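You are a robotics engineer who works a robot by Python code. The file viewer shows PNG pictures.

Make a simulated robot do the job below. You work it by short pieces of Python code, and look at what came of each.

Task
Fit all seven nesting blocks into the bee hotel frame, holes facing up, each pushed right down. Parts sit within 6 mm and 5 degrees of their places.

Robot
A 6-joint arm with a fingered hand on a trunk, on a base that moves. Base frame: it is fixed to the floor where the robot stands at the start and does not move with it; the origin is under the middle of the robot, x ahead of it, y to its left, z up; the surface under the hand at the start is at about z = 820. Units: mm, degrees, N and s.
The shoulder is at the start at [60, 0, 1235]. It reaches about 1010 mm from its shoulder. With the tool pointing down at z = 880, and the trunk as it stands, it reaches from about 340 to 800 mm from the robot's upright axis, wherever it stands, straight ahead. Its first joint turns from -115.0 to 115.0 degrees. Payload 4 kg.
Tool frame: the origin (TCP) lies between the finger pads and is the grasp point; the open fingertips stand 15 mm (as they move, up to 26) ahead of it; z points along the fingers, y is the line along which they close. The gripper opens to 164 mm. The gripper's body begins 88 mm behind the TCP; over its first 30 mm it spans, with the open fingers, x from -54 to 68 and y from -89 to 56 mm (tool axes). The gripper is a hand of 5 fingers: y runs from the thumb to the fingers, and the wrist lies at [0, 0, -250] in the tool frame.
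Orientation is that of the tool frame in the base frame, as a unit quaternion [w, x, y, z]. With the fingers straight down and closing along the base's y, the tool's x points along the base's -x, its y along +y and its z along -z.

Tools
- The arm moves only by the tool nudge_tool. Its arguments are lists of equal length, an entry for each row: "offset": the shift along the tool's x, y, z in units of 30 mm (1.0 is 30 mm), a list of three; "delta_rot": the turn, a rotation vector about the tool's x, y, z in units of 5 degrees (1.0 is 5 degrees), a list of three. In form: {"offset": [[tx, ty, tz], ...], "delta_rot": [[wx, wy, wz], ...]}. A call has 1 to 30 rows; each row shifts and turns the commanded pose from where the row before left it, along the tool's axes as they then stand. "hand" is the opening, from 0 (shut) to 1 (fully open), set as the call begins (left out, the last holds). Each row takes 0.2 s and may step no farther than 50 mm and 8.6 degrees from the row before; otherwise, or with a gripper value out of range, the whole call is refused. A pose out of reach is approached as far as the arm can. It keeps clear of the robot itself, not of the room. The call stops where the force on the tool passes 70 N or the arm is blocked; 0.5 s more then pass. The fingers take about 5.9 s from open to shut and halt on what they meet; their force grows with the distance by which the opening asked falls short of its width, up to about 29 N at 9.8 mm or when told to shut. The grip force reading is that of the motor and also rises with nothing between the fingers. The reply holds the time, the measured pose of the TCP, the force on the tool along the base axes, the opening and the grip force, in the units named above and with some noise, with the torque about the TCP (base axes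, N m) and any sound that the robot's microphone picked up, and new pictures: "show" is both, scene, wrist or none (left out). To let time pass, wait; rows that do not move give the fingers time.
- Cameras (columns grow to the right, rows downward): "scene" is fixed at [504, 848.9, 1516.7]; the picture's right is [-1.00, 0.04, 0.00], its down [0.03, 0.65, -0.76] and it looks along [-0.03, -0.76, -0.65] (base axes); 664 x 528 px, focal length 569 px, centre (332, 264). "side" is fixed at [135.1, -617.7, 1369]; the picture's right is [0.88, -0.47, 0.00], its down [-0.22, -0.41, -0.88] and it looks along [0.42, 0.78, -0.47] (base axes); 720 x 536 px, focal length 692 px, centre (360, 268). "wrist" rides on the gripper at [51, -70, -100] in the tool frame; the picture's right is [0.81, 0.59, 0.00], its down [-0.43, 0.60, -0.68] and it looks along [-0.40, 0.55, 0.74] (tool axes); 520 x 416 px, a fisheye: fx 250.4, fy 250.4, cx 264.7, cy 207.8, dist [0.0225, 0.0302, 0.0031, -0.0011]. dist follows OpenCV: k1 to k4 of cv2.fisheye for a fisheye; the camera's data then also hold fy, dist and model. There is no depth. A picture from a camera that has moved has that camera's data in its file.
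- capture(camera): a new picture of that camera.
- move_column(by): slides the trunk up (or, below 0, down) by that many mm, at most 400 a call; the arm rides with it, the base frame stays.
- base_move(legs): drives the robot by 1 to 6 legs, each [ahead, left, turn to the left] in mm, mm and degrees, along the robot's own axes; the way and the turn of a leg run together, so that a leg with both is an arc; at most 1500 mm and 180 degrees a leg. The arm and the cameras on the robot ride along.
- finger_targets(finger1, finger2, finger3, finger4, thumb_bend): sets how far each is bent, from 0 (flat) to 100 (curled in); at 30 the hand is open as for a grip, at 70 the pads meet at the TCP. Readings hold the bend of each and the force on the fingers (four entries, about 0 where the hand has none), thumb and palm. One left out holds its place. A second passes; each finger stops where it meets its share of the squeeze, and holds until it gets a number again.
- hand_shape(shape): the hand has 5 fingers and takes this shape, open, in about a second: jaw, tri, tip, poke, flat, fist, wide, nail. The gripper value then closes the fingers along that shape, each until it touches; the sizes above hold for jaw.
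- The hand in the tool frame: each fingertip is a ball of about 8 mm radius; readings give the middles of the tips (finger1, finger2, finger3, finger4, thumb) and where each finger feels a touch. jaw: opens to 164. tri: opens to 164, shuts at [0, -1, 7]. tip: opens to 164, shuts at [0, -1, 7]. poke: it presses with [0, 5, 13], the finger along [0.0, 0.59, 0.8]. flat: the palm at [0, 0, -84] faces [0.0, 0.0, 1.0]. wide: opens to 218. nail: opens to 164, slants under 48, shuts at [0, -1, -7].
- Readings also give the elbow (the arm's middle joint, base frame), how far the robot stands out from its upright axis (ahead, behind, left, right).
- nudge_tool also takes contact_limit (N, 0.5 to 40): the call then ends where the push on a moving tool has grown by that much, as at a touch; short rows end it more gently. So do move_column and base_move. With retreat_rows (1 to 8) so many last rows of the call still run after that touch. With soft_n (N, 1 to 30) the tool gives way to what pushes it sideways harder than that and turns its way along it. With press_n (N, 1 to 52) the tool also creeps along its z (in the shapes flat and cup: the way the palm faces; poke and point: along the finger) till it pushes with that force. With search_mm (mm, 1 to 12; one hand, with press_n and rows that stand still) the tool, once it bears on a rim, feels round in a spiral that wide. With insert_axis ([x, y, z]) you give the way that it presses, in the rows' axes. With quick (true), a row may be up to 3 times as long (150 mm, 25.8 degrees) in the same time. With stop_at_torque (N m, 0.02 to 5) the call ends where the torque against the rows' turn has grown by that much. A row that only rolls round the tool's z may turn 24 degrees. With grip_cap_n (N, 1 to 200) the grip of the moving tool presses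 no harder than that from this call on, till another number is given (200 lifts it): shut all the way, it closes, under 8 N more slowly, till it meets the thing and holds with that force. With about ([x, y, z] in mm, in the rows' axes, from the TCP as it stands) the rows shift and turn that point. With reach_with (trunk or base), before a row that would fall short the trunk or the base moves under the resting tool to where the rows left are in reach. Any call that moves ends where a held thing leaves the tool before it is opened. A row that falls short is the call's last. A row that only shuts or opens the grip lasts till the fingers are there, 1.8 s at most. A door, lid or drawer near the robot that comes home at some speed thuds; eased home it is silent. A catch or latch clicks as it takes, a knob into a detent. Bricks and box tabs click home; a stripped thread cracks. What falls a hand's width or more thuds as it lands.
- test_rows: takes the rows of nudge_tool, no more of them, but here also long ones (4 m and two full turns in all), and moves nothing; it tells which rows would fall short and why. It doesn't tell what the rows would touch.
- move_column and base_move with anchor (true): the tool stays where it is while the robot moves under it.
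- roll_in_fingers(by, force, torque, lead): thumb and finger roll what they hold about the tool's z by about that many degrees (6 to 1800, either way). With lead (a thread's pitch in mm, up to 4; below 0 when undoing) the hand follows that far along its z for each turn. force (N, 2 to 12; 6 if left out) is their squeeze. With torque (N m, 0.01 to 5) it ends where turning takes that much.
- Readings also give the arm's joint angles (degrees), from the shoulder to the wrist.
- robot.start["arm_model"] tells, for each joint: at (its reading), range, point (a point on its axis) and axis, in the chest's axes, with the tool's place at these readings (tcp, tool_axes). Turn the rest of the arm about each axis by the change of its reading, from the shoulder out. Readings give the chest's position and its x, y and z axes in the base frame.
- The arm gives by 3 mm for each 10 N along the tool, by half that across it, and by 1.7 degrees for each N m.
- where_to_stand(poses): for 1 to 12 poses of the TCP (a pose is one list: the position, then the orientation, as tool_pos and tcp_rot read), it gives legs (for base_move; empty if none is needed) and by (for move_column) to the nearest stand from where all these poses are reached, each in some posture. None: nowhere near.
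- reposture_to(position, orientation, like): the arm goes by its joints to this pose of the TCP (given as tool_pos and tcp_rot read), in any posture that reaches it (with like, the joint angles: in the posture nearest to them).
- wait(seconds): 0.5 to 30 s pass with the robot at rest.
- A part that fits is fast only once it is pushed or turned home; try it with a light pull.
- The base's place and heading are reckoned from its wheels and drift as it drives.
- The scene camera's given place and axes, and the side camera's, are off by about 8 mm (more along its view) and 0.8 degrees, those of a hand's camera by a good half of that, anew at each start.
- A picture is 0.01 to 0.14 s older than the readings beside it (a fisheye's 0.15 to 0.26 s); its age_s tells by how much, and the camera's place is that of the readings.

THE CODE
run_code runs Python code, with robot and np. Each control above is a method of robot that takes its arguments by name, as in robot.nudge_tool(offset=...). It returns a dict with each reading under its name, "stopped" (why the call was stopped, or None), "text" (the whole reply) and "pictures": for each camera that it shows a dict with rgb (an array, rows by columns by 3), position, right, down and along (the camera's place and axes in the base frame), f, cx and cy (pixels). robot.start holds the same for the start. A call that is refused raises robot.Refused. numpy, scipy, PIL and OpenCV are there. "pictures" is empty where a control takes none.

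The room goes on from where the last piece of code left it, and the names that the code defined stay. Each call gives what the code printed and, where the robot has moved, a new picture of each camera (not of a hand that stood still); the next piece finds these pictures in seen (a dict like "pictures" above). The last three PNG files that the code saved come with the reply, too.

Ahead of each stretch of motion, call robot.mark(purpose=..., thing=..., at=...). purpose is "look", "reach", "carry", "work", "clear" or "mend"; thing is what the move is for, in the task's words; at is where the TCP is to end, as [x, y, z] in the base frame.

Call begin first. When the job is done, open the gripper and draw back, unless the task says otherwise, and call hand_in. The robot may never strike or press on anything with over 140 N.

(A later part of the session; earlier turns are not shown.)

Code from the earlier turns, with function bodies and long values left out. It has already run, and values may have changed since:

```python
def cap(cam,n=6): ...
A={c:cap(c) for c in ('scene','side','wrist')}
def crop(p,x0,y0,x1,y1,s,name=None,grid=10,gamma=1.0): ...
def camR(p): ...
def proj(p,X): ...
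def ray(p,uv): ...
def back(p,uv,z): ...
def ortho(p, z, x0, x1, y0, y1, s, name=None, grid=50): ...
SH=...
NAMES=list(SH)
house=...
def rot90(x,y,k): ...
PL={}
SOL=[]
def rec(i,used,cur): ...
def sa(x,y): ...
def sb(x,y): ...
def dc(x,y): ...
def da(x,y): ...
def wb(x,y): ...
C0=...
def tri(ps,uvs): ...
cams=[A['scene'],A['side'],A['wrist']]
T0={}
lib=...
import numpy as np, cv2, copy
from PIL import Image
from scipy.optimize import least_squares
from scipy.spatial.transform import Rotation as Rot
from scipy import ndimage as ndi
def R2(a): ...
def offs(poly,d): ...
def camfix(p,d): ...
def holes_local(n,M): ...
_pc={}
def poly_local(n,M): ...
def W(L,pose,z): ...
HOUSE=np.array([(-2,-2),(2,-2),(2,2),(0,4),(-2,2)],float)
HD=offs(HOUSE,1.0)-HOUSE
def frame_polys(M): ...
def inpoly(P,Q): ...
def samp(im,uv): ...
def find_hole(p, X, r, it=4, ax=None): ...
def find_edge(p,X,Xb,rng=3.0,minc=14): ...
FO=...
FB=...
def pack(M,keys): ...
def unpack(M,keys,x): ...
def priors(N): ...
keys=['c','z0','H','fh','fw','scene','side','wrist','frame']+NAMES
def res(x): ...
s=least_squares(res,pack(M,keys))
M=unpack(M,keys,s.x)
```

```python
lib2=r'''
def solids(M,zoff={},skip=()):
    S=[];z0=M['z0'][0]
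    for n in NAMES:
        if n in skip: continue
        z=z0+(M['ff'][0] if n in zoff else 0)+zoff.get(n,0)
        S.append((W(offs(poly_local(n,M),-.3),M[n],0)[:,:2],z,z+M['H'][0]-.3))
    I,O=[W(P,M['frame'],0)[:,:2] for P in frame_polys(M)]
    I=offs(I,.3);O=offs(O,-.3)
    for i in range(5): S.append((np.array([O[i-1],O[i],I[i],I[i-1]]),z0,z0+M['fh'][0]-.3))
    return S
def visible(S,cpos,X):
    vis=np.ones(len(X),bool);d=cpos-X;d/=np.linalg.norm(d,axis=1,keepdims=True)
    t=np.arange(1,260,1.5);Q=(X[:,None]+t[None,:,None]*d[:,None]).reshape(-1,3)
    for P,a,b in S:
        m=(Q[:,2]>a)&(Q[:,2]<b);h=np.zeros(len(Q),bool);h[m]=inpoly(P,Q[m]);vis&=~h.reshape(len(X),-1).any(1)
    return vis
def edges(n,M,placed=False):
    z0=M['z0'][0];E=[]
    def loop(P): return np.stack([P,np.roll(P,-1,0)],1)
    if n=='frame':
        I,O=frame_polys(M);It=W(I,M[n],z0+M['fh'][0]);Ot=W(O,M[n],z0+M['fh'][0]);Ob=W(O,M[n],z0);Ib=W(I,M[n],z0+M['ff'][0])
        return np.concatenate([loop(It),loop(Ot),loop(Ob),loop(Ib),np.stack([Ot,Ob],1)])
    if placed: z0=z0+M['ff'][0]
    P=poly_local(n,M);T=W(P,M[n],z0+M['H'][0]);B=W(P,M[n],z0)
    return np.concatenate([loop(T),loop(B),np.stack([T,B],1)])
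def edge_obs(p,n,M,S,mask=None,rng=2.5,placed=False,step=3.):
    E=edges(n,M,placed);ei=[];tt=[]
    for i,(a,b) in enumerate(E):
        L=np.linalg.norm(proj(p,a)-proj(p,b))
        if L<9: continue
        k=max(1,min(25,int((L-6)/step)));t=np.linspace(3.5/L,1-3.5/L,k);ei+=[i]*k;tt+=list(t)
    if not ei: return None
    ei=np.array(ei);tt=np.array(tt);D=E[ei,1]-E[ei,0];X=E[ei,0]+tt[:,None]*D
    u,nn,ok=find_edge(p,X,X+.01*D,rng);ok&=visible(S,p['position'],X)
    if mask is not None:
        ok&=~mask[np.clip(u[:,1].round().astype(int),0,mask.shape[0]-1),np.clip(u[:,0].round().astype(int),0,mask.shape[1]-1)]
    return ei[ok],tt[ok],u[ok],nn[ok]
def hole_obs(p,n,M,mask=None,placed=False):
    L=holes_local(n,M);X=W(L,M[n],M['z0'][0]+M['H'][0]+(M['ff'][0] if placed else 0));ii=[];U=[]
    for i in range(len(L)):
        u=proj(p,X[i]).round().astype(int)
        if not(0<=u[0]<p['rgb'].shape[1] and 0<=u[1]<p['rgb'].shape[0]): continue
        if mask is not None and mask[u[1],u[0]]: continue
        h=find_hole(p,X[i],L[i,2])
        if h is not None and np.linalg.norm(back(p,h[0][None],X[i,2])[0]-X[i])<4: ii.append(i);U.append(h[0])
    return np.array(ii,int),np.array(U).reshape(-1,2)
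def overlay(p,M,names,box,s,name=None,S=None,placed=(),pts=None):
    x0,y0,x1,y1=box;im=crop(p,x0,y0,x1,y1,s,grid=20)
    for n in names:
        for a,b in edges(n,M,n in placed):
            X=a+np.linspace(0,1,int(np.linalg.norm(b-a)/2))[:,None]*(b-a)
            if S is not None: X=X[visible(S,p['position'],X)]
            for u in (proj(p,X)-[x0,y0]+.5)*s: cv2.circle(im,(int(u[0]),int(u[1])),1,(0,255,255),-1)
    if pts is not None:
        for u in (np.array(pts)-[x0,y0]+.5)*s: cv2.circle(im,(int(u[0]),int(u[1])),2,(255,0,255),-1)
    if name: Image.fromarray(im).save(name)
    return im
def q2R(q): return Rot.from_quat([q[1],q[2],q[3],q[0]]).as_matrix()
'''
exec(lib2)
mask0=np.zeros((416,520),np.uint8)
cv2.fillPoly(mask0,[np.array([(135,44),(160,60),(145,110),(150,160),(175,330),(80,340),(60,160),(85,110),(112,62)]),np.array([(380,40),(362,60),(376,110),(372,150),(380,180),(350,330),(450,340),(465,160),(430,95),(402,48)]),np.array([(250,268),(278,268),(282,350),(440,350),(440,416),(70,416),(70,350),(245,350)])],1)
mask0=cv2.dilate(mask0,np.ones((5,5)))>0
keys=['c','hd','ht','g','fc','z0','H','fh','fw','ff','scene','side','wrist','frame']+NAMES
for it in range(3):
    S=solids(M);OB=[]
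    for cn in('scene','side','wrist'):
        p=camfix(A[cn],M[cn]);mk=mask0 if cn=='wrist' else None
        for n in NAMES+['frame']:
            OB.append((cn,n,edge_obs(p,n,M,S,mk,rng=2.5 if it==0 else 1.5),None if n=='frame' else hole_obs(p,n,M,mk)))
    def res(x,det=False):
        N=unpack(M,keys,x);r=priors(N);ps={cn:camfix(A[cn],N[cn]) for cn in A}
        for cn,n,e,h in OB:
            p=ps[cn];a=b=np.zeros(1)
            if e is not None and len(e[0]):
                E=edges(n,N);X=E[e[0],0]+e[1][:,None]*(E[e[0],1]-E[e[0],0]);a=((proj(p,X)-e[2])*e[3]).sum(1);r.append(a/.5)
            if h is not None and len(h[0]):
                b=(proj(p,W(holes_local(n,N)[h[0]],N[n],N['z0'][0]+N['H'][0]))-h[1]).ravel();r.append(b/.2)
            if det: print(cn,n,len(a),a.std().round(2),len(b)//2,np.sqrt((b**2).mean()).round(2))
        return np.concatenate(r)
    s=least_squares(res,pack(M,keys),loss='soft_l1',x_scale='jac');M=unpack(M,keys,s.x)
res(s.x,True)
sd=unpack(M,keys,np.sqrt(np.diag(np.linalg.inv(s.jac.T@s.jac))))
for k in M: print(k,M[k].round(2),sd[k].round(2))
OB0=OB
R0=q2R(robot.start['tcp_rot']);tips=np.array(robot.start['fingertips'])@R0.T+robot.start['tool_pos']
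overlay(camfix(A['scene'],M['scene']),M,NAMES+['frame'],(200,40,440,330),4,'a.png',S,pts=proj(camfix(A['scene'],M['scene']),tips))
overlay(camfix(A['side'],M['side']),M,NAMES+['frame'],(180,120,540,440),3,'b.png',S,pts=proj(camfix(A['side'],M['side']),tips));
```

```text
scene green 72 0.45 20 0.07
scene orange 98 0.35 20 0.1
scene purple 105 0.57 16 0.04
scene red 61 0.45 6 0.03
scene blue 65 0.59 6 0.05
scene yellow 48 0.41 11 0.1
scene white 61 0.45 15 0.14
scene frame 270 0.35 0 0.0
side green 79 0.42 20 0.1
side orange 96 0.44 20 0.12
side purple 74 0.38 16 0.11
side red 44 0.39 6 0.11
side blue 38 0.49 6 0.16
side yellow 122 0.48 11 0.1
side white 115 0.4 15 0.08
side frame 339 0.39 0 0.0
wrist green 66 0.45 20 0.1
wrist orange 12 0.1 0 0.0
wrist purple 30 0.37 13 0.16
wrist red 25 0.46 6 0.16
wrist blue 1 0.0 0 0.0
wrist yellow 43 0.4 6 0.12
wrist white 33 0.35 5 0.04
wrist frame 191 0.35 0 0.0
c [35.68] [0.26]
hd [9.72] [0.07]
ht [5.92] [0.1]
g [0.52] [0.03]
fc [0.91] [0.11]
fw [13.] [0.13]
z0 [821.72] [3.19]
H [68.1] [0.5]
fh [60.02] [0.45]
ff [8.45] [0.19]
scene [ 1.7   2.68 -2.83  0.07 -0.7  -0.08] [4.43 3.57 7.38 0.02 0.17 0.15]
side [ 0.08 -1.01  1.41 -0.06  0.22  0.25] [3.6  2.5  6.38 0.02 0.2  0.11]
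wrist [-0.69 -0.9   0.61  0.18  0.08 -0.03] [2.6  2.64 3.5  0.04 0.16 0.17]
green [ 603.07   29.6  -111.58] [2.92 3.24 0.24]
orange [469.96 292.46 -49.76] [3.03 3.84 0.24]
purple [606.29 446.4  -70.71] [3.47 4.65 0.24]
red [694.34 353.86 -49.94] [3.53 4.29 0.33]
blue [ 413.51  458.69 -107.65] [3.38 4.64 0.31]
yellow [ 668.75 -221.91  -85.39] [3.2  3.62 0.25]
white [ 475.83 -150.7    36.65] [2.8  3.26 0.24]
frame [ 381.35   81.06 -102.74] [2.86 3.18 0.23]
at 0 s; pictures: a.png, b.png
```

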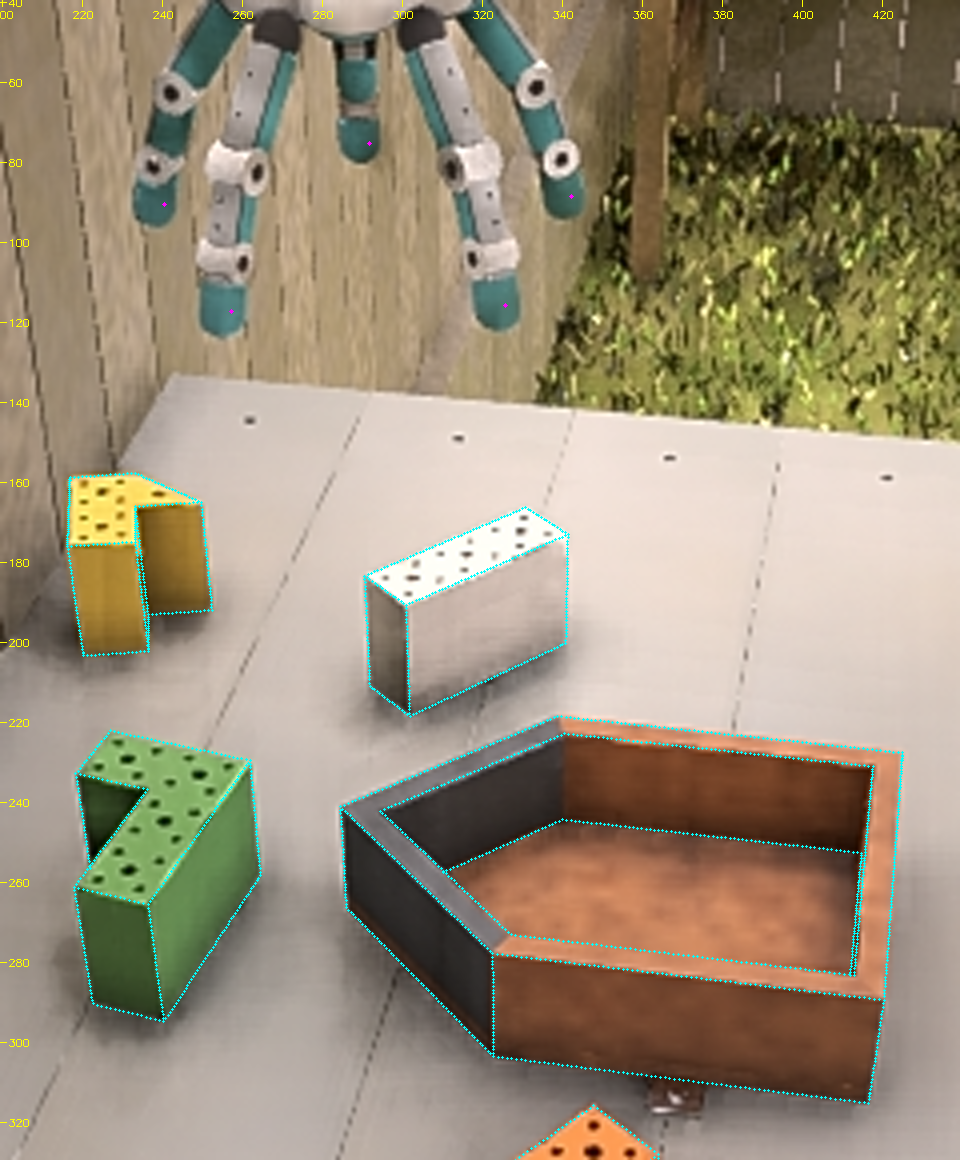

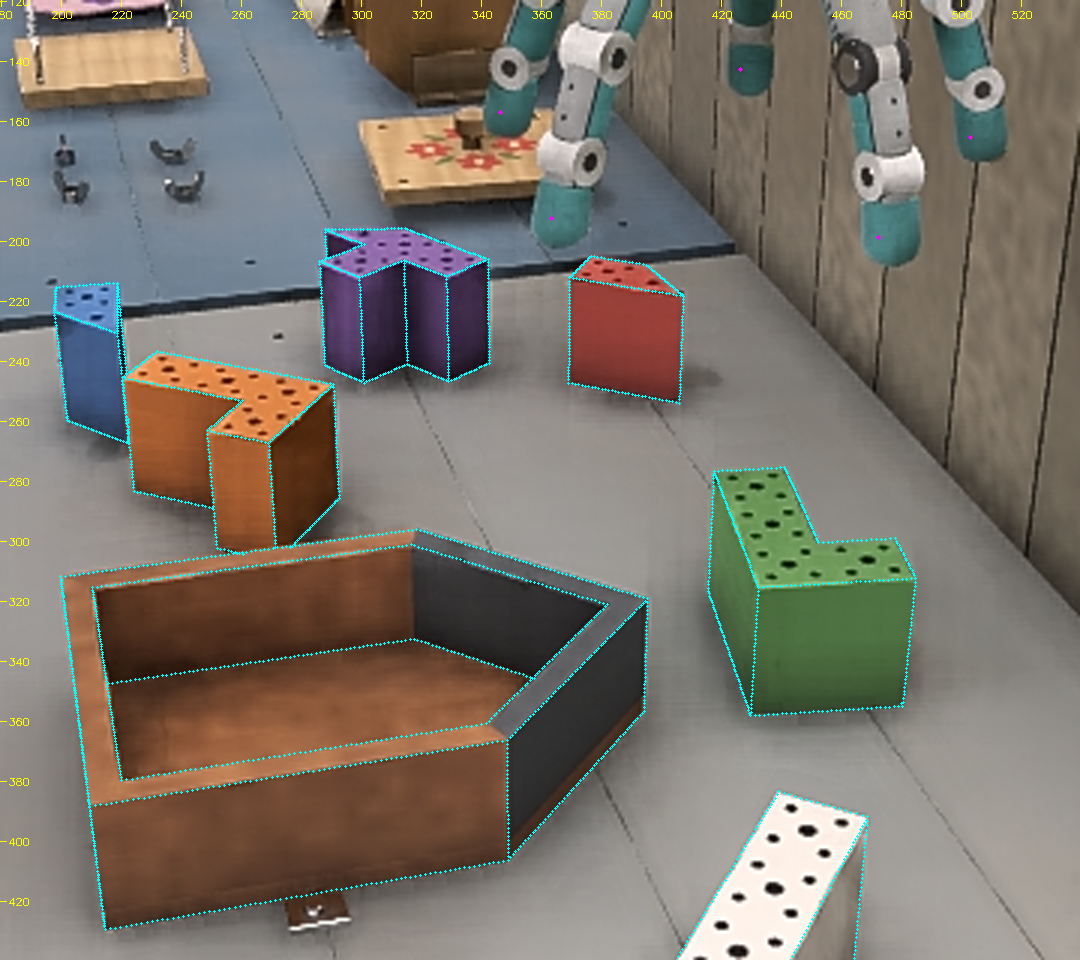

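```python
for i in range(4):
    p=robot.capture(camera='wrist')['pictures']['wrist'];print(p['position'],p['right'],p['along'])
TIP={'scene':np.array([(563,197),(496,307),(223,314),(154,206),(359,143)])/4-.5+[200,40],
     'side':np.array([(562,219),(510,112),(750,73),(981,137),(891,238)])/3-.5+[180,120]}
ang=np.radians([-18,54,126,198,270]);tl=np.c_[89.7*np.cos(ang),89.7*np.sin(ang),np.full(5,7.)]
tips=tl@R0.T+robot.start['tool_pos']
def res0(N,OB=OB0):
    r=priors(N);ps={cn:camfix(A[cn],N[cn]) for cn in A}
    for cn,n,e,h in OB:
        p=ps[cn]
        if e is not None and len(e[0]):
            E=edges(n,N);X=E[e[0],0]+e[1][:,None]*(E[e[0],1]-E[e[0],0]);r.append(((proj(p,X)-e[2])*e[3]).sum(1)/1.0)
        if h is not None and len(h[0]):
            r.append((proj(p,W(holes_local(n,N)[h[0]],N[n],N['z0'][0]+N['H'][0]))-h[1]).ravel()/.2)
    for cn in TIP: r.append(((proj(ps[cn],tips)-TIP[cn])/[.5,1.0]).ravel())
    return r
s=least_squares(lambda x:np.concatenate(res0(unpack(M,keys,x))),pack(M,keys),loss='soft_l1',x_scale='jac');M=unpack(M,keys,s.x)
sd=unpack(M,keys,np.sqrt(np.diag(np.linalg.inv(s.jac.T@s.jac))))
for k in M: print(k,M[k].round(2),sd[k].round(2))
print(s.fun[-20:].round(1))
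ps={cn:camfix(A[cn],M[cn]) for cn in A}
print('table back edge',back(ps['scene'],[(243,133),(23,497)],M['z0'][0]),back(ps['side'],[(427,204),(680,477)],M['z0'][0]))
print('front',back(ps['scene'],[(449,151),(441,520)],M['z0'][0]))
crop(A['scene'],0,0,460,528,2,'a.png',grid=20);crop(A['side'],300,0,720,536,2,'b.png',grid=20)
overlay(ps['wrist'],M,[],(0,0,520,416),2,'c.png',pts=proj(ps['wrist'],tips));
```

```text
[ 466.8 -106.2 1224.7] [-8.086e-01  5.883e-01  6.000e-04] [ 0.3973  0.5468 -0.7369]
[ 466.8 -106.2 1224.7] [-8.086e-01  5.883e-01  6.000e-04] [ 0.3973  0.5468 -0.7369]
[ 466.8 -106.2 1224.7] [-8.086e-01  5.883e-01  6.000e-04] [ 0.3973  0.5468 -0.7369]
[ 466.8 -106.2 1224.7] [-8.086e-01  5.883e-01  6.000e-04] [ 0.3973  0.5468 -0.7369]
c [35.65] [0.11]
hd [9.71] [0.03]
ht [5.9] [0.1]
g [0.53] [0.05]
fc [0.86] [0.16]
fw [13.] [0.16]
z0 [822.94] [1.02]
H [68.1] [0.26]
fh [59.85] [0.27]
ff [8.46] [0.32]
scene [ 3.14  2.72 -2.86  0.04 -0.81 -0.15] [2.38 1.19 2.87 0.03 0.12 0.1 ]
side [-4.63 -1.05  1.08 -0.08  0.12  0.19] [1.82 0.64 2.12 0.02 0.13 0.07]
wrist [ 2.76 -1.55 -1.11  0.2   0.14 -0.13] [0.55 0.68 0.7  0.06 0.11 0.12]
green [ 599.47   30.07 -111.71] [0.5  0.74 0.17]
orange [467.12 292.99 -49.91] [0.93 1.28 0.17]
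purple [603.6  446.58 -70.86] [1.35 1.68 0.19]
red [691.28 353.98 -50.03] [1.23 1.49 0.34]
blue [ 411.18  459.29 -107.85] [1.36 1.73 0.32]
yellow [ 664.52 -221.31  -85.5 ] [0.78 0.87 0.21]
white [ 471.95 -149.85   36.54] [0.47 0.67 0.17]
frame [ 378.09   81.89 -102.84] [0.59 0.87 0.17]
[-0.1  0.2  0.1  0.1 -0.5 -0.3  0.3 -0.1  0.3 -0.  -0.1 -0.1 -0.2  0.5
  0.5 -0.  -0.2  0.  -0.  -0.3]
table back edge [[ 649.13593495 -483.95855171  822.93666017]
 [ 865.90905338  476.72711659  822.93666017]] [[ 866.94346334  475.8527327   822.93666017]
 [ 695.03431498 -289.21687814  822.93666017]]
front [[ 139.70622297 -369.16761888  822.93666017]
 [ 343.63392454  533.75075012  822.93666017]]
at 0 s; pictures: a.png, b.png, c.png
```

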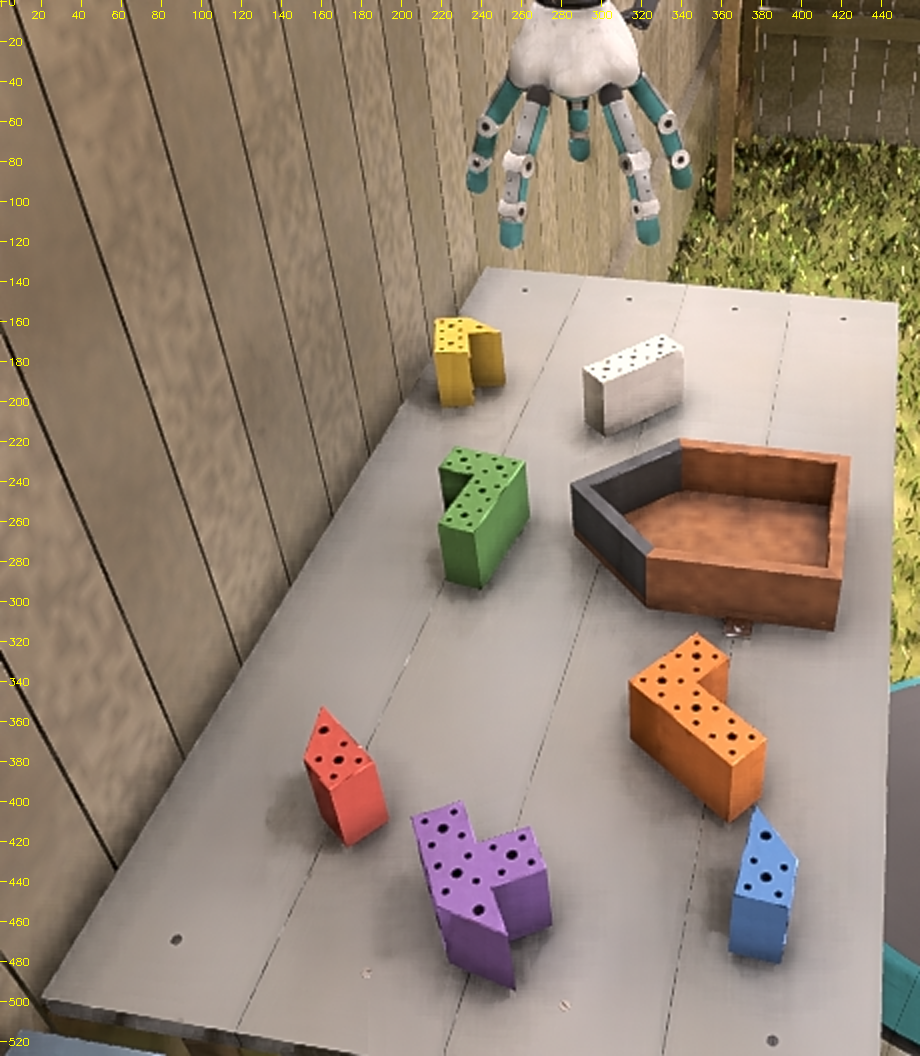

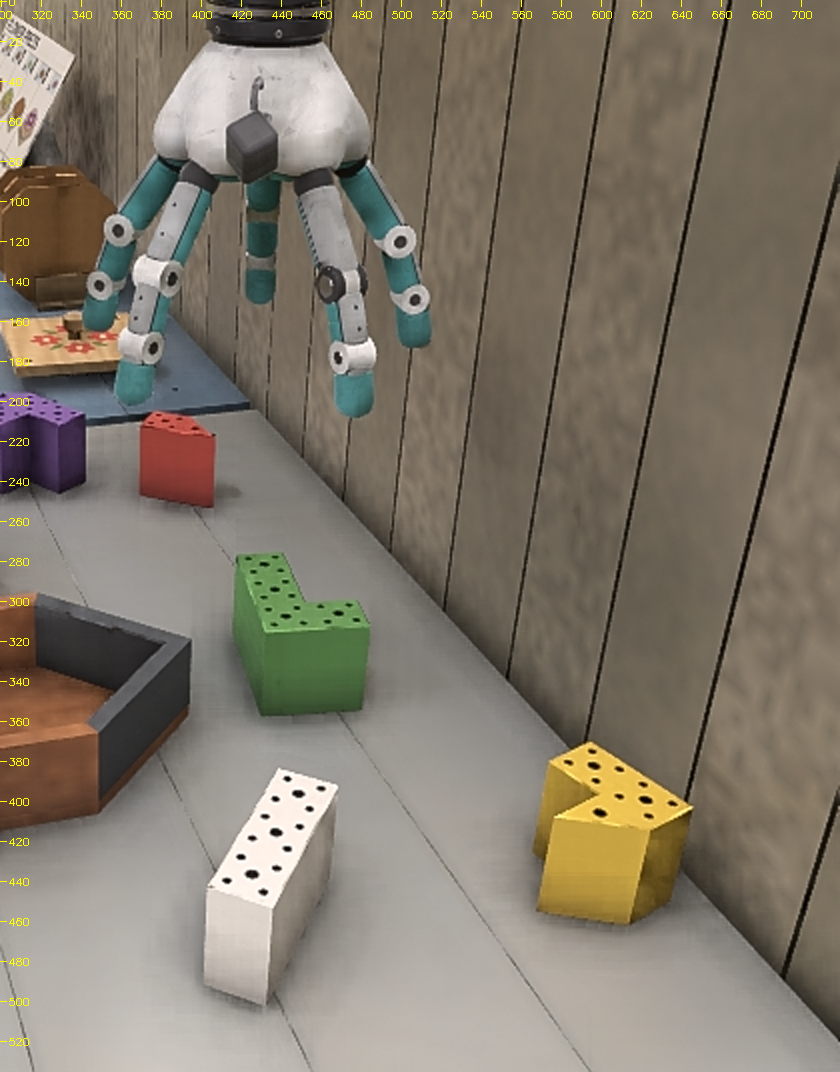

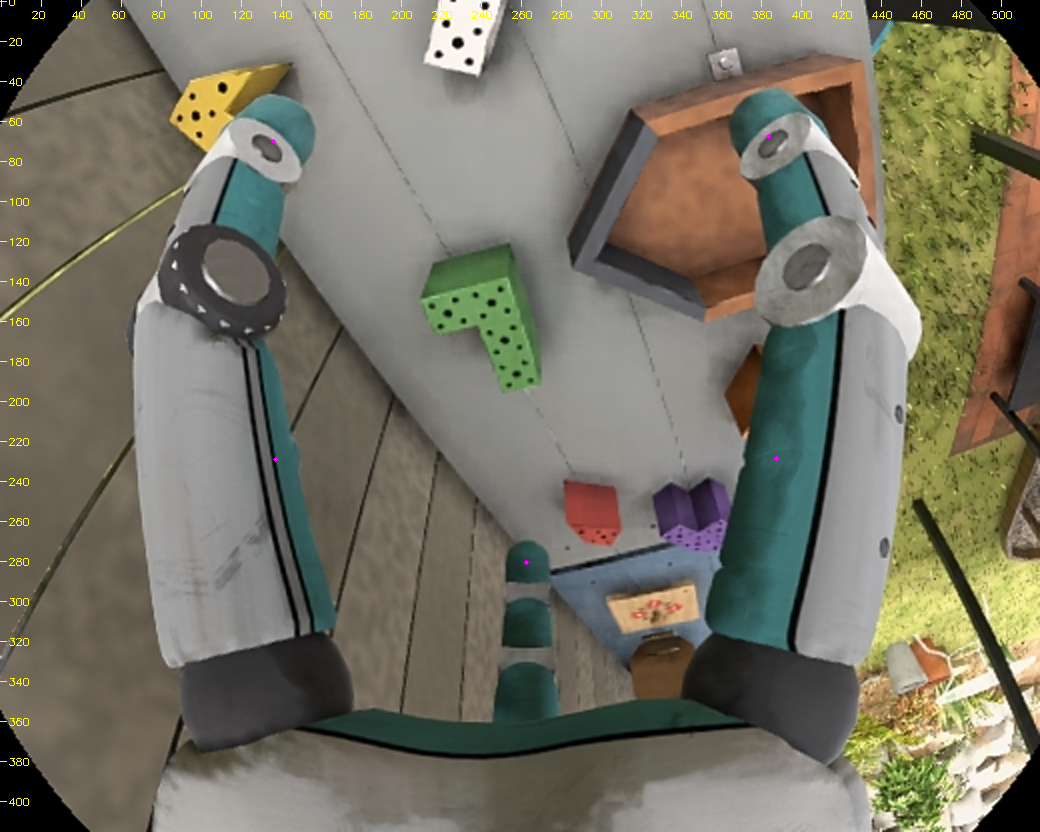

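```python
th=np.radians(-12.8);nv=np.array([np.cos(th),np.sin(th)]);tv=np.array([-np.sin(th),np.cos(th)])
seam={'scene':np.array([(117,868),(184,757),(241,664),(290,585),(331,514),(369,455)])/2-.5,'side':np.array([(784,974),(690,795),(587,738),(509,678),(444,608),(390,549),(343,500),(302,456)])/2-.5+[300,0],'wrist':np.array([(162,70),(184,188),(384,455),(438,460),(480,462)])/2-.5}
print('table edge',nv@[866,476],nv@[695,-289],{n:round(nv@M[n][:2]) for n in NAMES})
for d in(750,770,790,810,830):
    print(d)
    for cn in seam:
        p=ps[cn];r=ray(p,seam[cn])[:,:2];t=(d-nv@p['position'][:2])/(r@nv);y=(p['position'][:2]+t[:,None]*r)@tv
        print('  ',cn,np.sort(y).round(0),np.diff(np.sort(y)).mean().round(1))
```

```text
table edge 739.0222559617513 741.7563170543925 {'green': 578, 'orange': 391, 'purple': 490, 'red': 596, 'blue': 299, 'yellow': 697, 'white': 493}
750
   scene [ 69. 168. 265. 363. 461. 559.] 98.1
   side [-138.  -41.   58.  155.  256.  354.  453.  552.] 98.5
   wrist [-134.  -34.  268.  357.  454.] 146.9
770
   scene [ 30. 134. 235. 337. 440. 542.] 102.5
   side [-120.  -20.   84.  185.  290.  393.  495.  598.] 102.6
   wrist [-144.  -37.  287.  383.  487.] 157.7
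790
   scene [ -9.  99. 205. 312. 418. 525.] 106.8
   side [-103.    2.  110.  215.  324.  431.  537.  644.] 106.6
   wrist [-154.  -39.  307.  409.  520.] 168.4
810
   scene [-48.  65. 175. 286. 397. 508.] 111.2
   side [-85.  24. 136. 245. 358. 469. 579. 690.] 110.7
   wrist [-163.  -42.  326.  435.  553.] 179.1
830
   scene [-87.  31. 145. 260. 376. 491.] 115.5
   side [-67.  46. 162. 275. 392. 507. 621. 736.] 114.8
   wrist [-173.  -44.  346.  461.  586.] 189.8
at 0 s; pictures: none, as the robot has not moved
```

```python
lib3=r'''
def Rphi(phi):
    a=np.radians(phi);y=np.array([np.cos(a),np.sin(a),0]);z=np.array([0,0,-1.]);return np.c_[np.cross(y,z),y,z]
def phi_of(R): return np.degrees(np.arctan2(R[1,1],R[0,1]))
def rows_from(p0,R0,poses):
    o=[];d=[];p=np.array(p0,float);R=R0
    for q,Q in poses:
        o.append((R.T@(np.array(q)-p)/30).tolist());d.append((Rot.from_matrix(R.T@Q).as_rotvec(degrees=True)/5).tolist());p=np.array(q,float);R=Q
    return dict(offset=o,delta_rot=d)
def target(n,M,d=(0,0)):
    k,ox,oy=SOL[0][n][:3]
    if n=='white': k=2
    xy=W([np.array([ox-1.5,oy-1.5])*M['c'][0]+d],M['frame'],0)[0,:2]
    return np.r_[xy,M['frame'][2]+90*k]
def path(p0,R0,pts,R1,dphi=None,rad=45,vmax=42,wmax=8.0,turn=(0,1),acc=3):
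    P=[np.array(p0,float)]+[np.array(p,float) for p in pts];C=[P[0]]
    for i in range(1,len(P)-1):
        a=P[i-1]-P[i];b=P[i+1]-P[i];la,lb=np.linalg.norm(a),np.linalg.norm(b);rr=rad[i-1] if isinstance(rad,list) else (rad,rad)
        A_=P[i]+a/la*min(rr[0],la*(1 if i==1 else .5));B_=P[i]+b/lb*min(rr[1],lb*(1 if i==len(P)-2 else .5))
        for t in np.linspace(0,1,15): C.append((1-t)**2*A_+2*t*(1-t)*P[i]+t*t*B_)
    C.append(P[-1]);C=np.array(C);s=np.r_[0,np.cumsum(np.linalg.norm(np.diff(C,axis=0),axis=1))];L=s[-1]
    f0=phi_of(R0);f1=phi_of(R1);df=(f1-f0+180)%360-180
    if dphi is not None: df+=360*round((dphi-df)/360)
    t0=Rot.from_matrix(Rphi(f0).T@R0).as_rotvec();t1=Rot.from_matrix(Rphi(f1).T@R1).as_rotvec()
    u=np.linspace(0,1,400);w=np.clip((u-turn[0])/(turn[1]-turn[0]),0,1)
    cost=np.maximum(L*np.diff(u)/vmax,abs(df)*np.diff(w)/wmax);T=np.r_[0,np.cumsum(cost)]
    for N in range(1,80):
        v=np.minimum(1,np.minimum(np.arange(1,N+1),np.arange(N,0,-1))/acc)
        if v.sum()>=T[-1]: break
    uu=np.interp(np.cumsum(v)/v.sum()*T[-1],T,u);out=[]
    for x in uu:
        ww=np.interp(x,u,w);out.append((np.array([np.interp(x*L,s,C[:,k]) for k in range(3)]),Rphi(f0+df*ww)@Rot.from_rotvec(t0+(t1-t0)*ww).as_matrix()))
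    return out
'''
exec(lib3)
# grip: bar middle (block axes, mm) and direction thumb->fingers
GR={'white':((0,0),90),'orange':((-34,0),90),'green':((-34,0),-90),'yellow':((-33,0),90),'purple':((33,0),90),'red':((8,0),-90),'blue':((8,0),90)}
ORDER=['white','orange','green','yellow','purple','red','blue']
def grip_pose(n,pose):
    (gx,gy),f=GR[n];l=np.array([gx,gy])+2.7*np.array([np.cos(np.radians(f)),np.sin(np.radians(f))])
    return W([l],pose,0)[0,:2],(pose[2]+f+180)%360-180
allp=[]
pp=np.array(robot.start['tool_pos']);
def quat(R):
    q=Rot.from_matrix(R).as_quat();return [q[3],q[0],q[1],q[2]]
for n in ORDER:
    a,fa=grip_pose(n,M[n]);b,fb=grip_pose(n,target(n,M))
    print(n,a.round(),round(fa),b.round(),round(fb))
    poses=[(np.r_[(a+pp[:2])/2,1000],Rphi((fa+90)/2)),(np.r_[a,980],Rphi(fa)),(np.r_[a,893],Rphi(fa)),(np.r_[a,985],Rphi(fa)),(np.r_[(a+b)/2,985],Rphi((fa+fb)/2)),(np.r_[b,985],Rphi(fb)),(np.r_[b,900],Rphi(fb))]
    print(robot.test_rows(**rows_from(pp,R0,poses))['text'])
```

```text
white [ 470. -148.] 127 [327. 112.] 167
would fall short: row 6 (row 6: joint 3 at its end (1 is at the shoulder); short by 26.0 mm and 3.0 degrees; another posture of the arm reaches the last pose; with reach_with the robot looks for a place from which the rows are in reach)
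fingertips at the last pose, as now bent (base frame): [[335.0, 22.0, 893.0], [244.0, 76.0, 893.0], [267.0, 179.0, 893.0], [373.0, 188.0, 893.0], [414.0, 91.0, 893.0]]
orange [447. 321.] 40 [359.  66.] -13
every row is in reach
fingertips at the last pose, as now bent (base frame): [[350.0, 155.0, 893.0], [441.0, 101.0, 893.0], [418.0, -2.0, 893.0], [312.0, -11.0, 893.0], [270.0, 86.0, 893.0]]
green [610.  63.] 158 [402.  96.] -13
every row is in reach
fingertips at the last pose, as now bent (base frame): [[393.0, 185.0, 893.0], [485.0, 131.0, 893.0], [461.0, 28.0, 893.0], [355.0, 19.0, 893.0], [314.0, 116.0, 893.0]]
yellow [ 665. -188.] 4 [432.  91.] 167
every row is in reach
fingertips at the last pose, as now bent (base frame): [[440.0, 1.0, 893.0], [349.0, 55.0, 893.0], [372.0, 158.0, 893.0], [478.0, 167.0, 893.0], [519.0, 70.0, 893.0]]
purple [617. 416.] 19 [386.  23.] -103
every row is in reach
fingertips at the last pose, as now bent (base frame): [[474.0, 30.0, 893.0], [420.0, -61.0, 893.0], [317.0, -37.0, 893.0], [308.0, 68.0, 893.0], [405.0, 110.0, 893.0]]
red [694. 346.] -140 [476.  75.] -103
every row is in reach
fingertips at the last pose, as now bent (base frame): [[564.0, 83.0, 894.0], [511.0, -8.0, 893.0], [407.0, 15.0, 893.0], [399.0, 121.0, 893.0], [495.0, 162.0, 893.0]]
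blue [411. 451.] -18 [469.  46.] 77
every row is in reach
fingertips at the last pose, as now bent (base frame): [[380.0, 36.0, 893.0], [433.0, 128.0, 893.0], [537.0, 104.0, 893.0], [545.0, -1.0, 893.0], [449.0, -43.0, 893.0]]
at 0 s; pictures: scene, wrist, side
```

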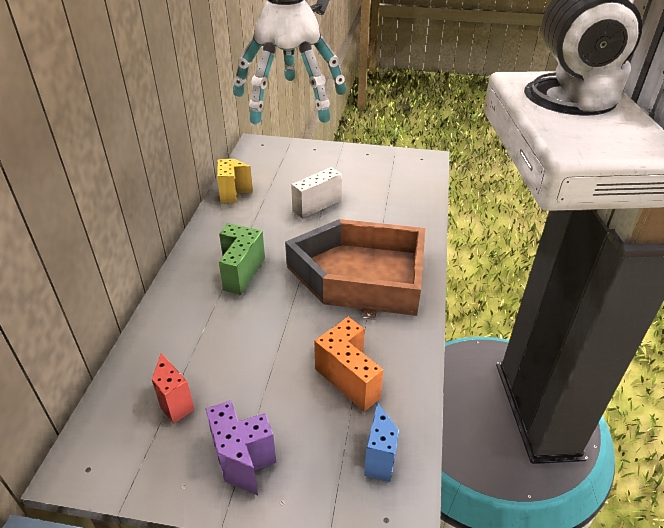

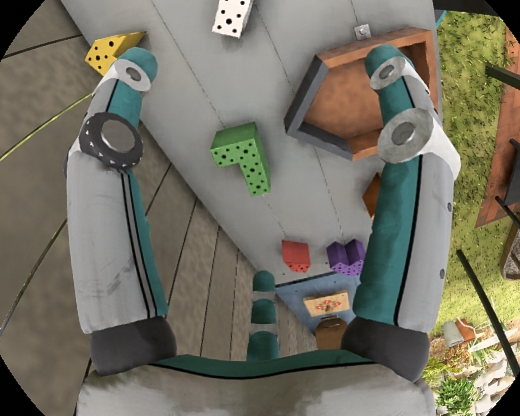

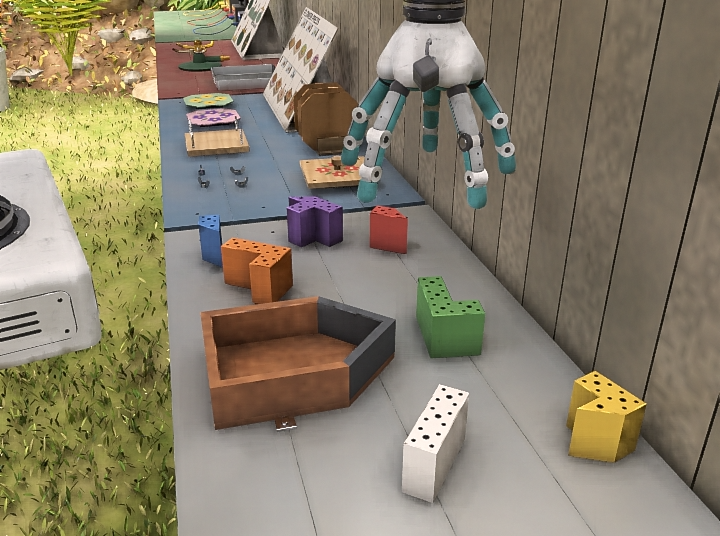

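```python
b,fb=grip_pose('white',target('white',M))
for z in(975,960,940,920,900,880,850,810,780):
    poses=[(np.r_[420,50,z],Rphi(130)),(np.r_[b,z],Rphi(fb))]
    print(z,robot.test_rows(**rows_from(pp,R0,poses))['text'].split('\n')[0][:140])
for dx in (10,20):
  for z in(900,880):
    poses=[(np.r_[420,50,z],Rphi(130)),(np.r_[b-[dx,0],z],Rphi(fb))]
    print('dx',dx,z,robot.test_rows(**rows_from(pp,R0,poses))['text'].split('\n')[0][:140])
for n in ('red','purple','yellow'):
  a,fa=grip_pose(n,M[n])
  for z in(860,830,800):
    poses=[(np.r_[(a+pp[:2])/2,1000],Rphi((fa+90)/2)),(np.r_[a,z+80],Rphi(fa)),(np.r_[a,z],Rphi(fa))]
    print(n,z,robot.test_rows(**rows_from(pp,R0,poses))['text'].split('\n')[0][:140])
```

```text
975 would fall short: row 2 (row 2: joint 3 at its end (1 is at the shoulder); short by 11.0 mm and 3.0 degrees; the last pose is in reach with 
960 would fall short: row 2 (row 2: joint 3 at its end (1 is at the shoulder); short by 9.0 mm and 3.0 degrees; the last pose is in reach with t
940 would fall short: row 2 (row 2: joint 3 at its end (1 is at the shoulder); short by 5.0 mm and 1.0 degrees; the last pose is in reach with t
920 every row is in reach
900 every row is in reach
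880 every row is in reach
850 every row is in reach
810 every row is in reach
780 every row is in reach
dx 10 900 would fall short: row 2 (row 2: joint 3 at its end (1 is at the shoulder); short by 5.0 mm and 1.0 degrees; the last pose is in reach with t
dx 10 880 every row is in reach
dx 20 900 would fall short: row 2 (row 2: joint 3 at its end (1 is at the shoulder); short by 19.0 mm and 5.0 degrees; the last pose is in reach with 
dx 20 880 would fall short: row 2 (row 2: joint 3 at its end (1 is at the shoulder); short by 9.0 mm and 2.0 degrees; the last pose is in reach with t
red 860 every row is in reach
red 830 every row is in reach
red 800 every row is in reach
purple 860 every row is in reach
purple 830 every row is in reach
purple 800 every row is in reach
yellow 860 every row is in reach
yellow 830 every row is in reach
yellow 800 every row is in reach
at 0 s; pictures: scene, wrist, side
```

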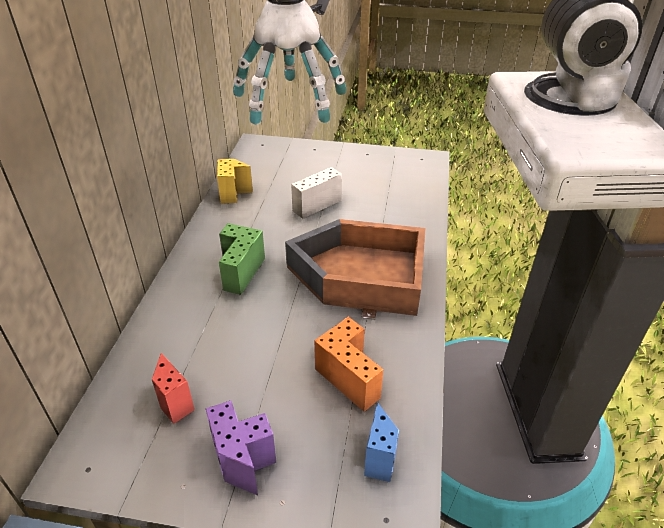

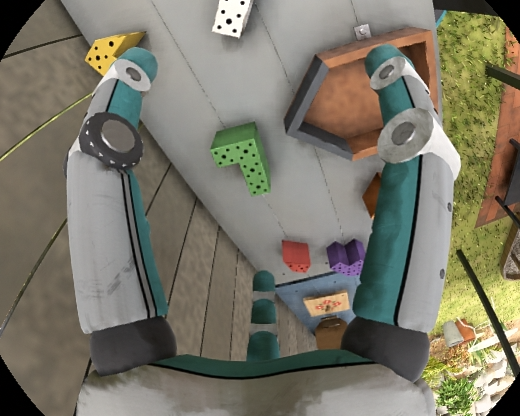

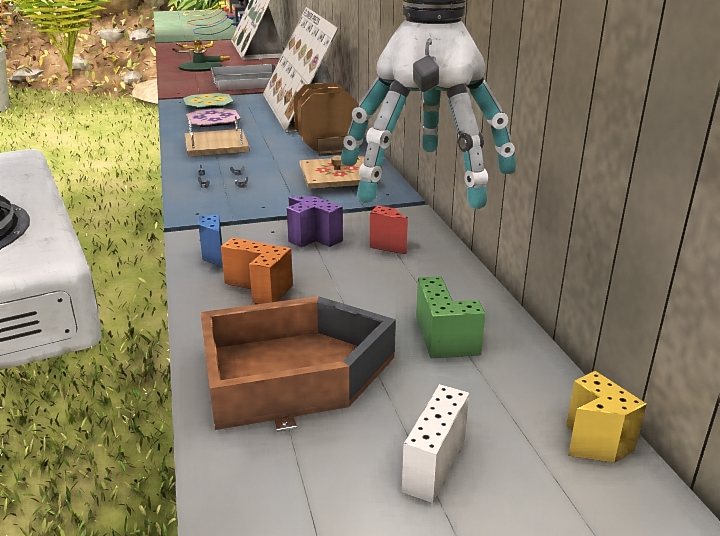

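```python
class St: pass
st=St();st.p=np.array(robot.start['tool_pos'],float);st.R=Rphi(90);st.last=robot.start;LOG=[]
def show(r,full=False):
    R=q2R(r['tcp_rot']);f=phi_of(R);e=Rot.from_matrix(R@st.R.T).as_rotvec(degrees=True)
    print('t',r['t'],'stop',r['stopped'],'pos',r['tool_pos'],'phi %.2f'%f,'err',(r['tool_pos']-st.p).round(1),e.round(2),'F',r['force'],'M',r['moment'],'w',r['width'],'ff',r['finger forces'])
    if full: print(r['text'])
    else:
        for l in r['text'].split('\n'):
            if l.split(':')[0] not in robot.start and l.strip(): print('   ',l)
def run(poses,full=False,**kw):
    for i in range(0,len(poses),30):
        ch=poses[i:i+30];r=robot.nudge_tool(**rows_from(st.p,st.R,ch),**kw);st.p,st.R=np.array(ch[-1][0],float),ch[-1][1];st.last=r;LOG.append((st.p.copy(),st.R,r));show(r,full)
        if r['stopped']: st.p=np.array(r['tool_pos'],float);st.R=q2R(r['tcp_rot']);break
    return r
a,fa=grip_pose('white',M['white'])
robot.mark(purpose='reach',thing='white nesting block',at=[*a.round(1).tolist(),896])
r=robot.hand_shape(shape='tri');show(r,True)
r=run(path(st.p,st.R,[np.r_[a,990],np.r_[a,935]],Rphi(fa),turn=(0,.85)),full=True,hand=0.42)
```

```text
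t 0.9 stop None pos [518.3, -35.3, 1125.9] phi 90.00 err [ 0.3 -0.1  0.1] [-0.11  0.11  0.  ] F [1.2, 0.2, 0.1] M [0.02, 0.0, 0.0] w 164.1 ff [0.0, 0.0, 0.0, 0.1, 0.0, 0.0]
t: 0.9
tool_pos: [518.3, -35.3, 1125.9]
tcp_rot: [-0.001, 0.0, 1.0, -0.001]
force: [1.2, 0.2, 0.1]
moment: [0.02, 0.0, 0.0]
width: 164.1
finger_force: 0.0
shape: tri
bend: [9.0, 30.0, 30.0, 9.0, 23.0]
finger forces: [0.0, 0.0, 0.0, 0.1, 0.0, 0.0]
fingertips: [[108.1, -35.0, -5.7], [52.8, 72.4, 6.9], [-52.5, 73.4, 6.4], [-107.8, -34.7, -6.4], [0.3, -89.3, 7.7]]
joint angles: [4.5, 10.8, 0.0, 114.0, -0.1, 55.3, -94.4]
elbow: [163.6, -8.6, 1574.5]
trunk travel left (down, up): [-763.0, 227.0]
robot x, y, heading: [-0.3, 2.9, -0.2]
stands out: [640.0, 308.0, 308.0, 308.0]
chest position: [1.0, 1.0, 1234.7]
chest axes: [[1.0, 0.0, -0.0011], [0.0, 1.0, -0.0007], [0.0011, 0.0007, 1.0]]
t 3.6 stop None pos [468.1, -148.0, 934.5] phi 126.36 err [-2.2 -0.3 -0.5] [ 0.18  0.18 -0.18] F [-0.7, -0.9, -0.2] M [-0.02, -0.01, 0.03] w 69.4 ff [0.1, 0.0, 0.1, 0.0, 0.0, 0.0]
t: 3.6
tool_pos: [468.1, -148.0, 934.5]
tcp_rot: [-0.001, -0.312, 0.95, 0.002]
force: [-0.7, -0.9, -0.2]
moment: [-0.02, -0.01, 0.03]
width: 69.4
finger_force: 0.0
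shape: tri
bend: [0.0, 53.0, 53.0, 0.0, 53.0]
finger forces: [0.1, 0.0, 0.1, 0.0, 0.0, 0.0]
fingertips: [[112.3, -37.2, -9.9], [24.5, 35.0, 6.5], [-24.6, 35.4, 5.6], [-112.4, -37.3, -11.5], [0.0, -41.8, 7.3]]
joint angles: [20.2, 29.6, 0.0, 122.1, 0.1, 28.5, -146.6]
elbow: [255.7, -69.9, 1523.4]
joints allow a turn about the tool's z of: [320.0, -20.0]
trunk travel left (down, up): [-763.0, 227.0]
robot x, y, heading: [-0.3, 2.9, -0.2]
stands out: [593.0, 308.0, 308.0, 308.0]
chest position: [1.2, 0.6, 1235.2]
chest axes: [[1.0, 0.0, -0.0013], [0.0, 1.0, -0.0002], [0.0013, 0.0002, 1.0]]
at 4 s; pictures: scene, wrist, side
```

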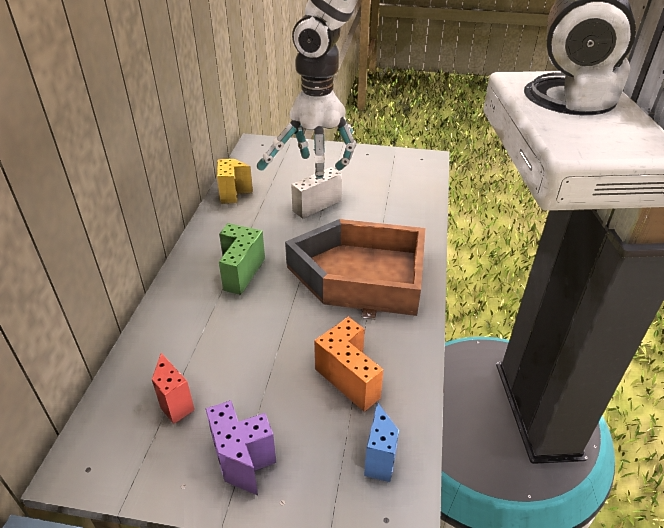

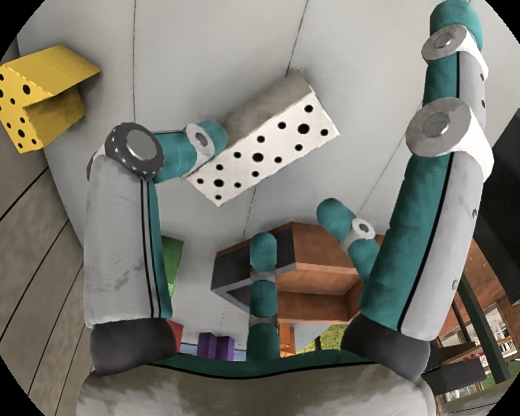

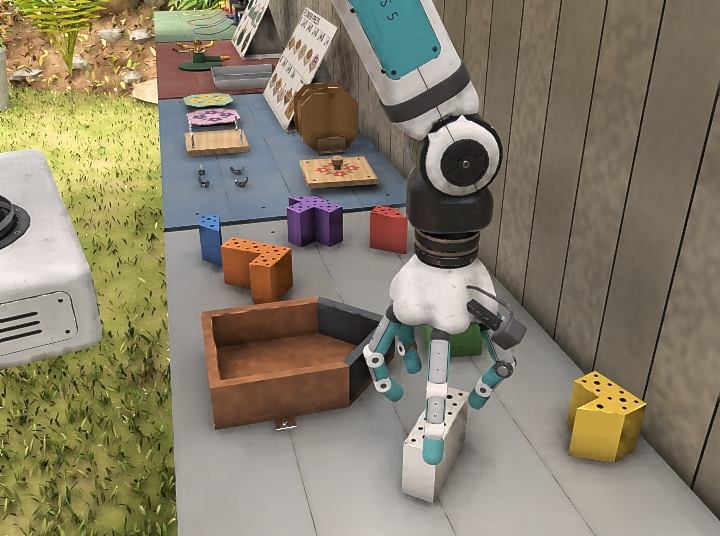

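```python
def mk(polys,d=7):
    m=np.zeros((416,520),np.uint8)
    for p in polys: cv2.fillPoly(m,[np.array(p)],1)
    return cv2.dilate(m,np.ones((d,d)))>0
common=[[(430,0),(420,100),(405,125),(385,220),(360,315),(340,340),(340,416),(445,416),(435,335),(480,230),(496,160),(482,120),(486,40),(478,0)],[(70,416),(88,345),(345,345),(345,416)]]
maskO=mk(common+[[(88,350),(82,220),(87,160),(110,125),(140,120),(160,130),(195,120),(222,120),(228,140),(210,160),(160,183),(166,290),(176,350)],[(250,232),(278,232),(282,350),(245,350)],[(316,205),(335,195),(375,222),(385,250),(365,285),(342,250),(318,222)]])
VIEWS=[]
def vcam(v,N): return camfix(camfix(v['p'],N[v['key']]),N['wrist'])
def obs_res(p,n,e,h,N,placed,se=1.0,sh=.2):
    r=[]
    if e is not None and len(e[0]):
        E=edges(n,N,placed);X=E[e[0],0]+e[1][:,None]*(E[e[0],1]-E[e[0],0]);r.append(((proj(p,X)-e[2])*e[3]).sum(1)/se)
    if h is not None and len(h[0]):
        r.append((proj(p,W(holes_local(n,N)[h[0]],N[n],N['z0'][0]+N['H'][0]+(N['ff'][0] if placed else 0)))-h[1]).ravel()/sh)
    return r
VP=np.array([.7,.7,.7,.15,.15,.15])
def vres(v,N):
    p=vcam(v,N);r=[N[v['key']]/VP]
    for n,e,h in v['ob']: r+=obs_res(p,n,e,h,N,False)
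    return r
B1={c:cap(c,4) for c in('wrist','scene','side')}
v=dict(p=B1['wrist'],key='v1');M['v1']=np.zeros(6);M['v0']=np.zeros(6)
print(v['p']['position'],st.p+st.R@[51,-70,-100])
overlay(vcam(v,M),M,['white','yellow','frame'],(0,30,400,350),3,'a.png',S);
```

```text
[ 467.5 -235.6 1035.1] [ 471.05031592 -234.28670634 1035.        ]
at 4 s; pictures: a.png
```

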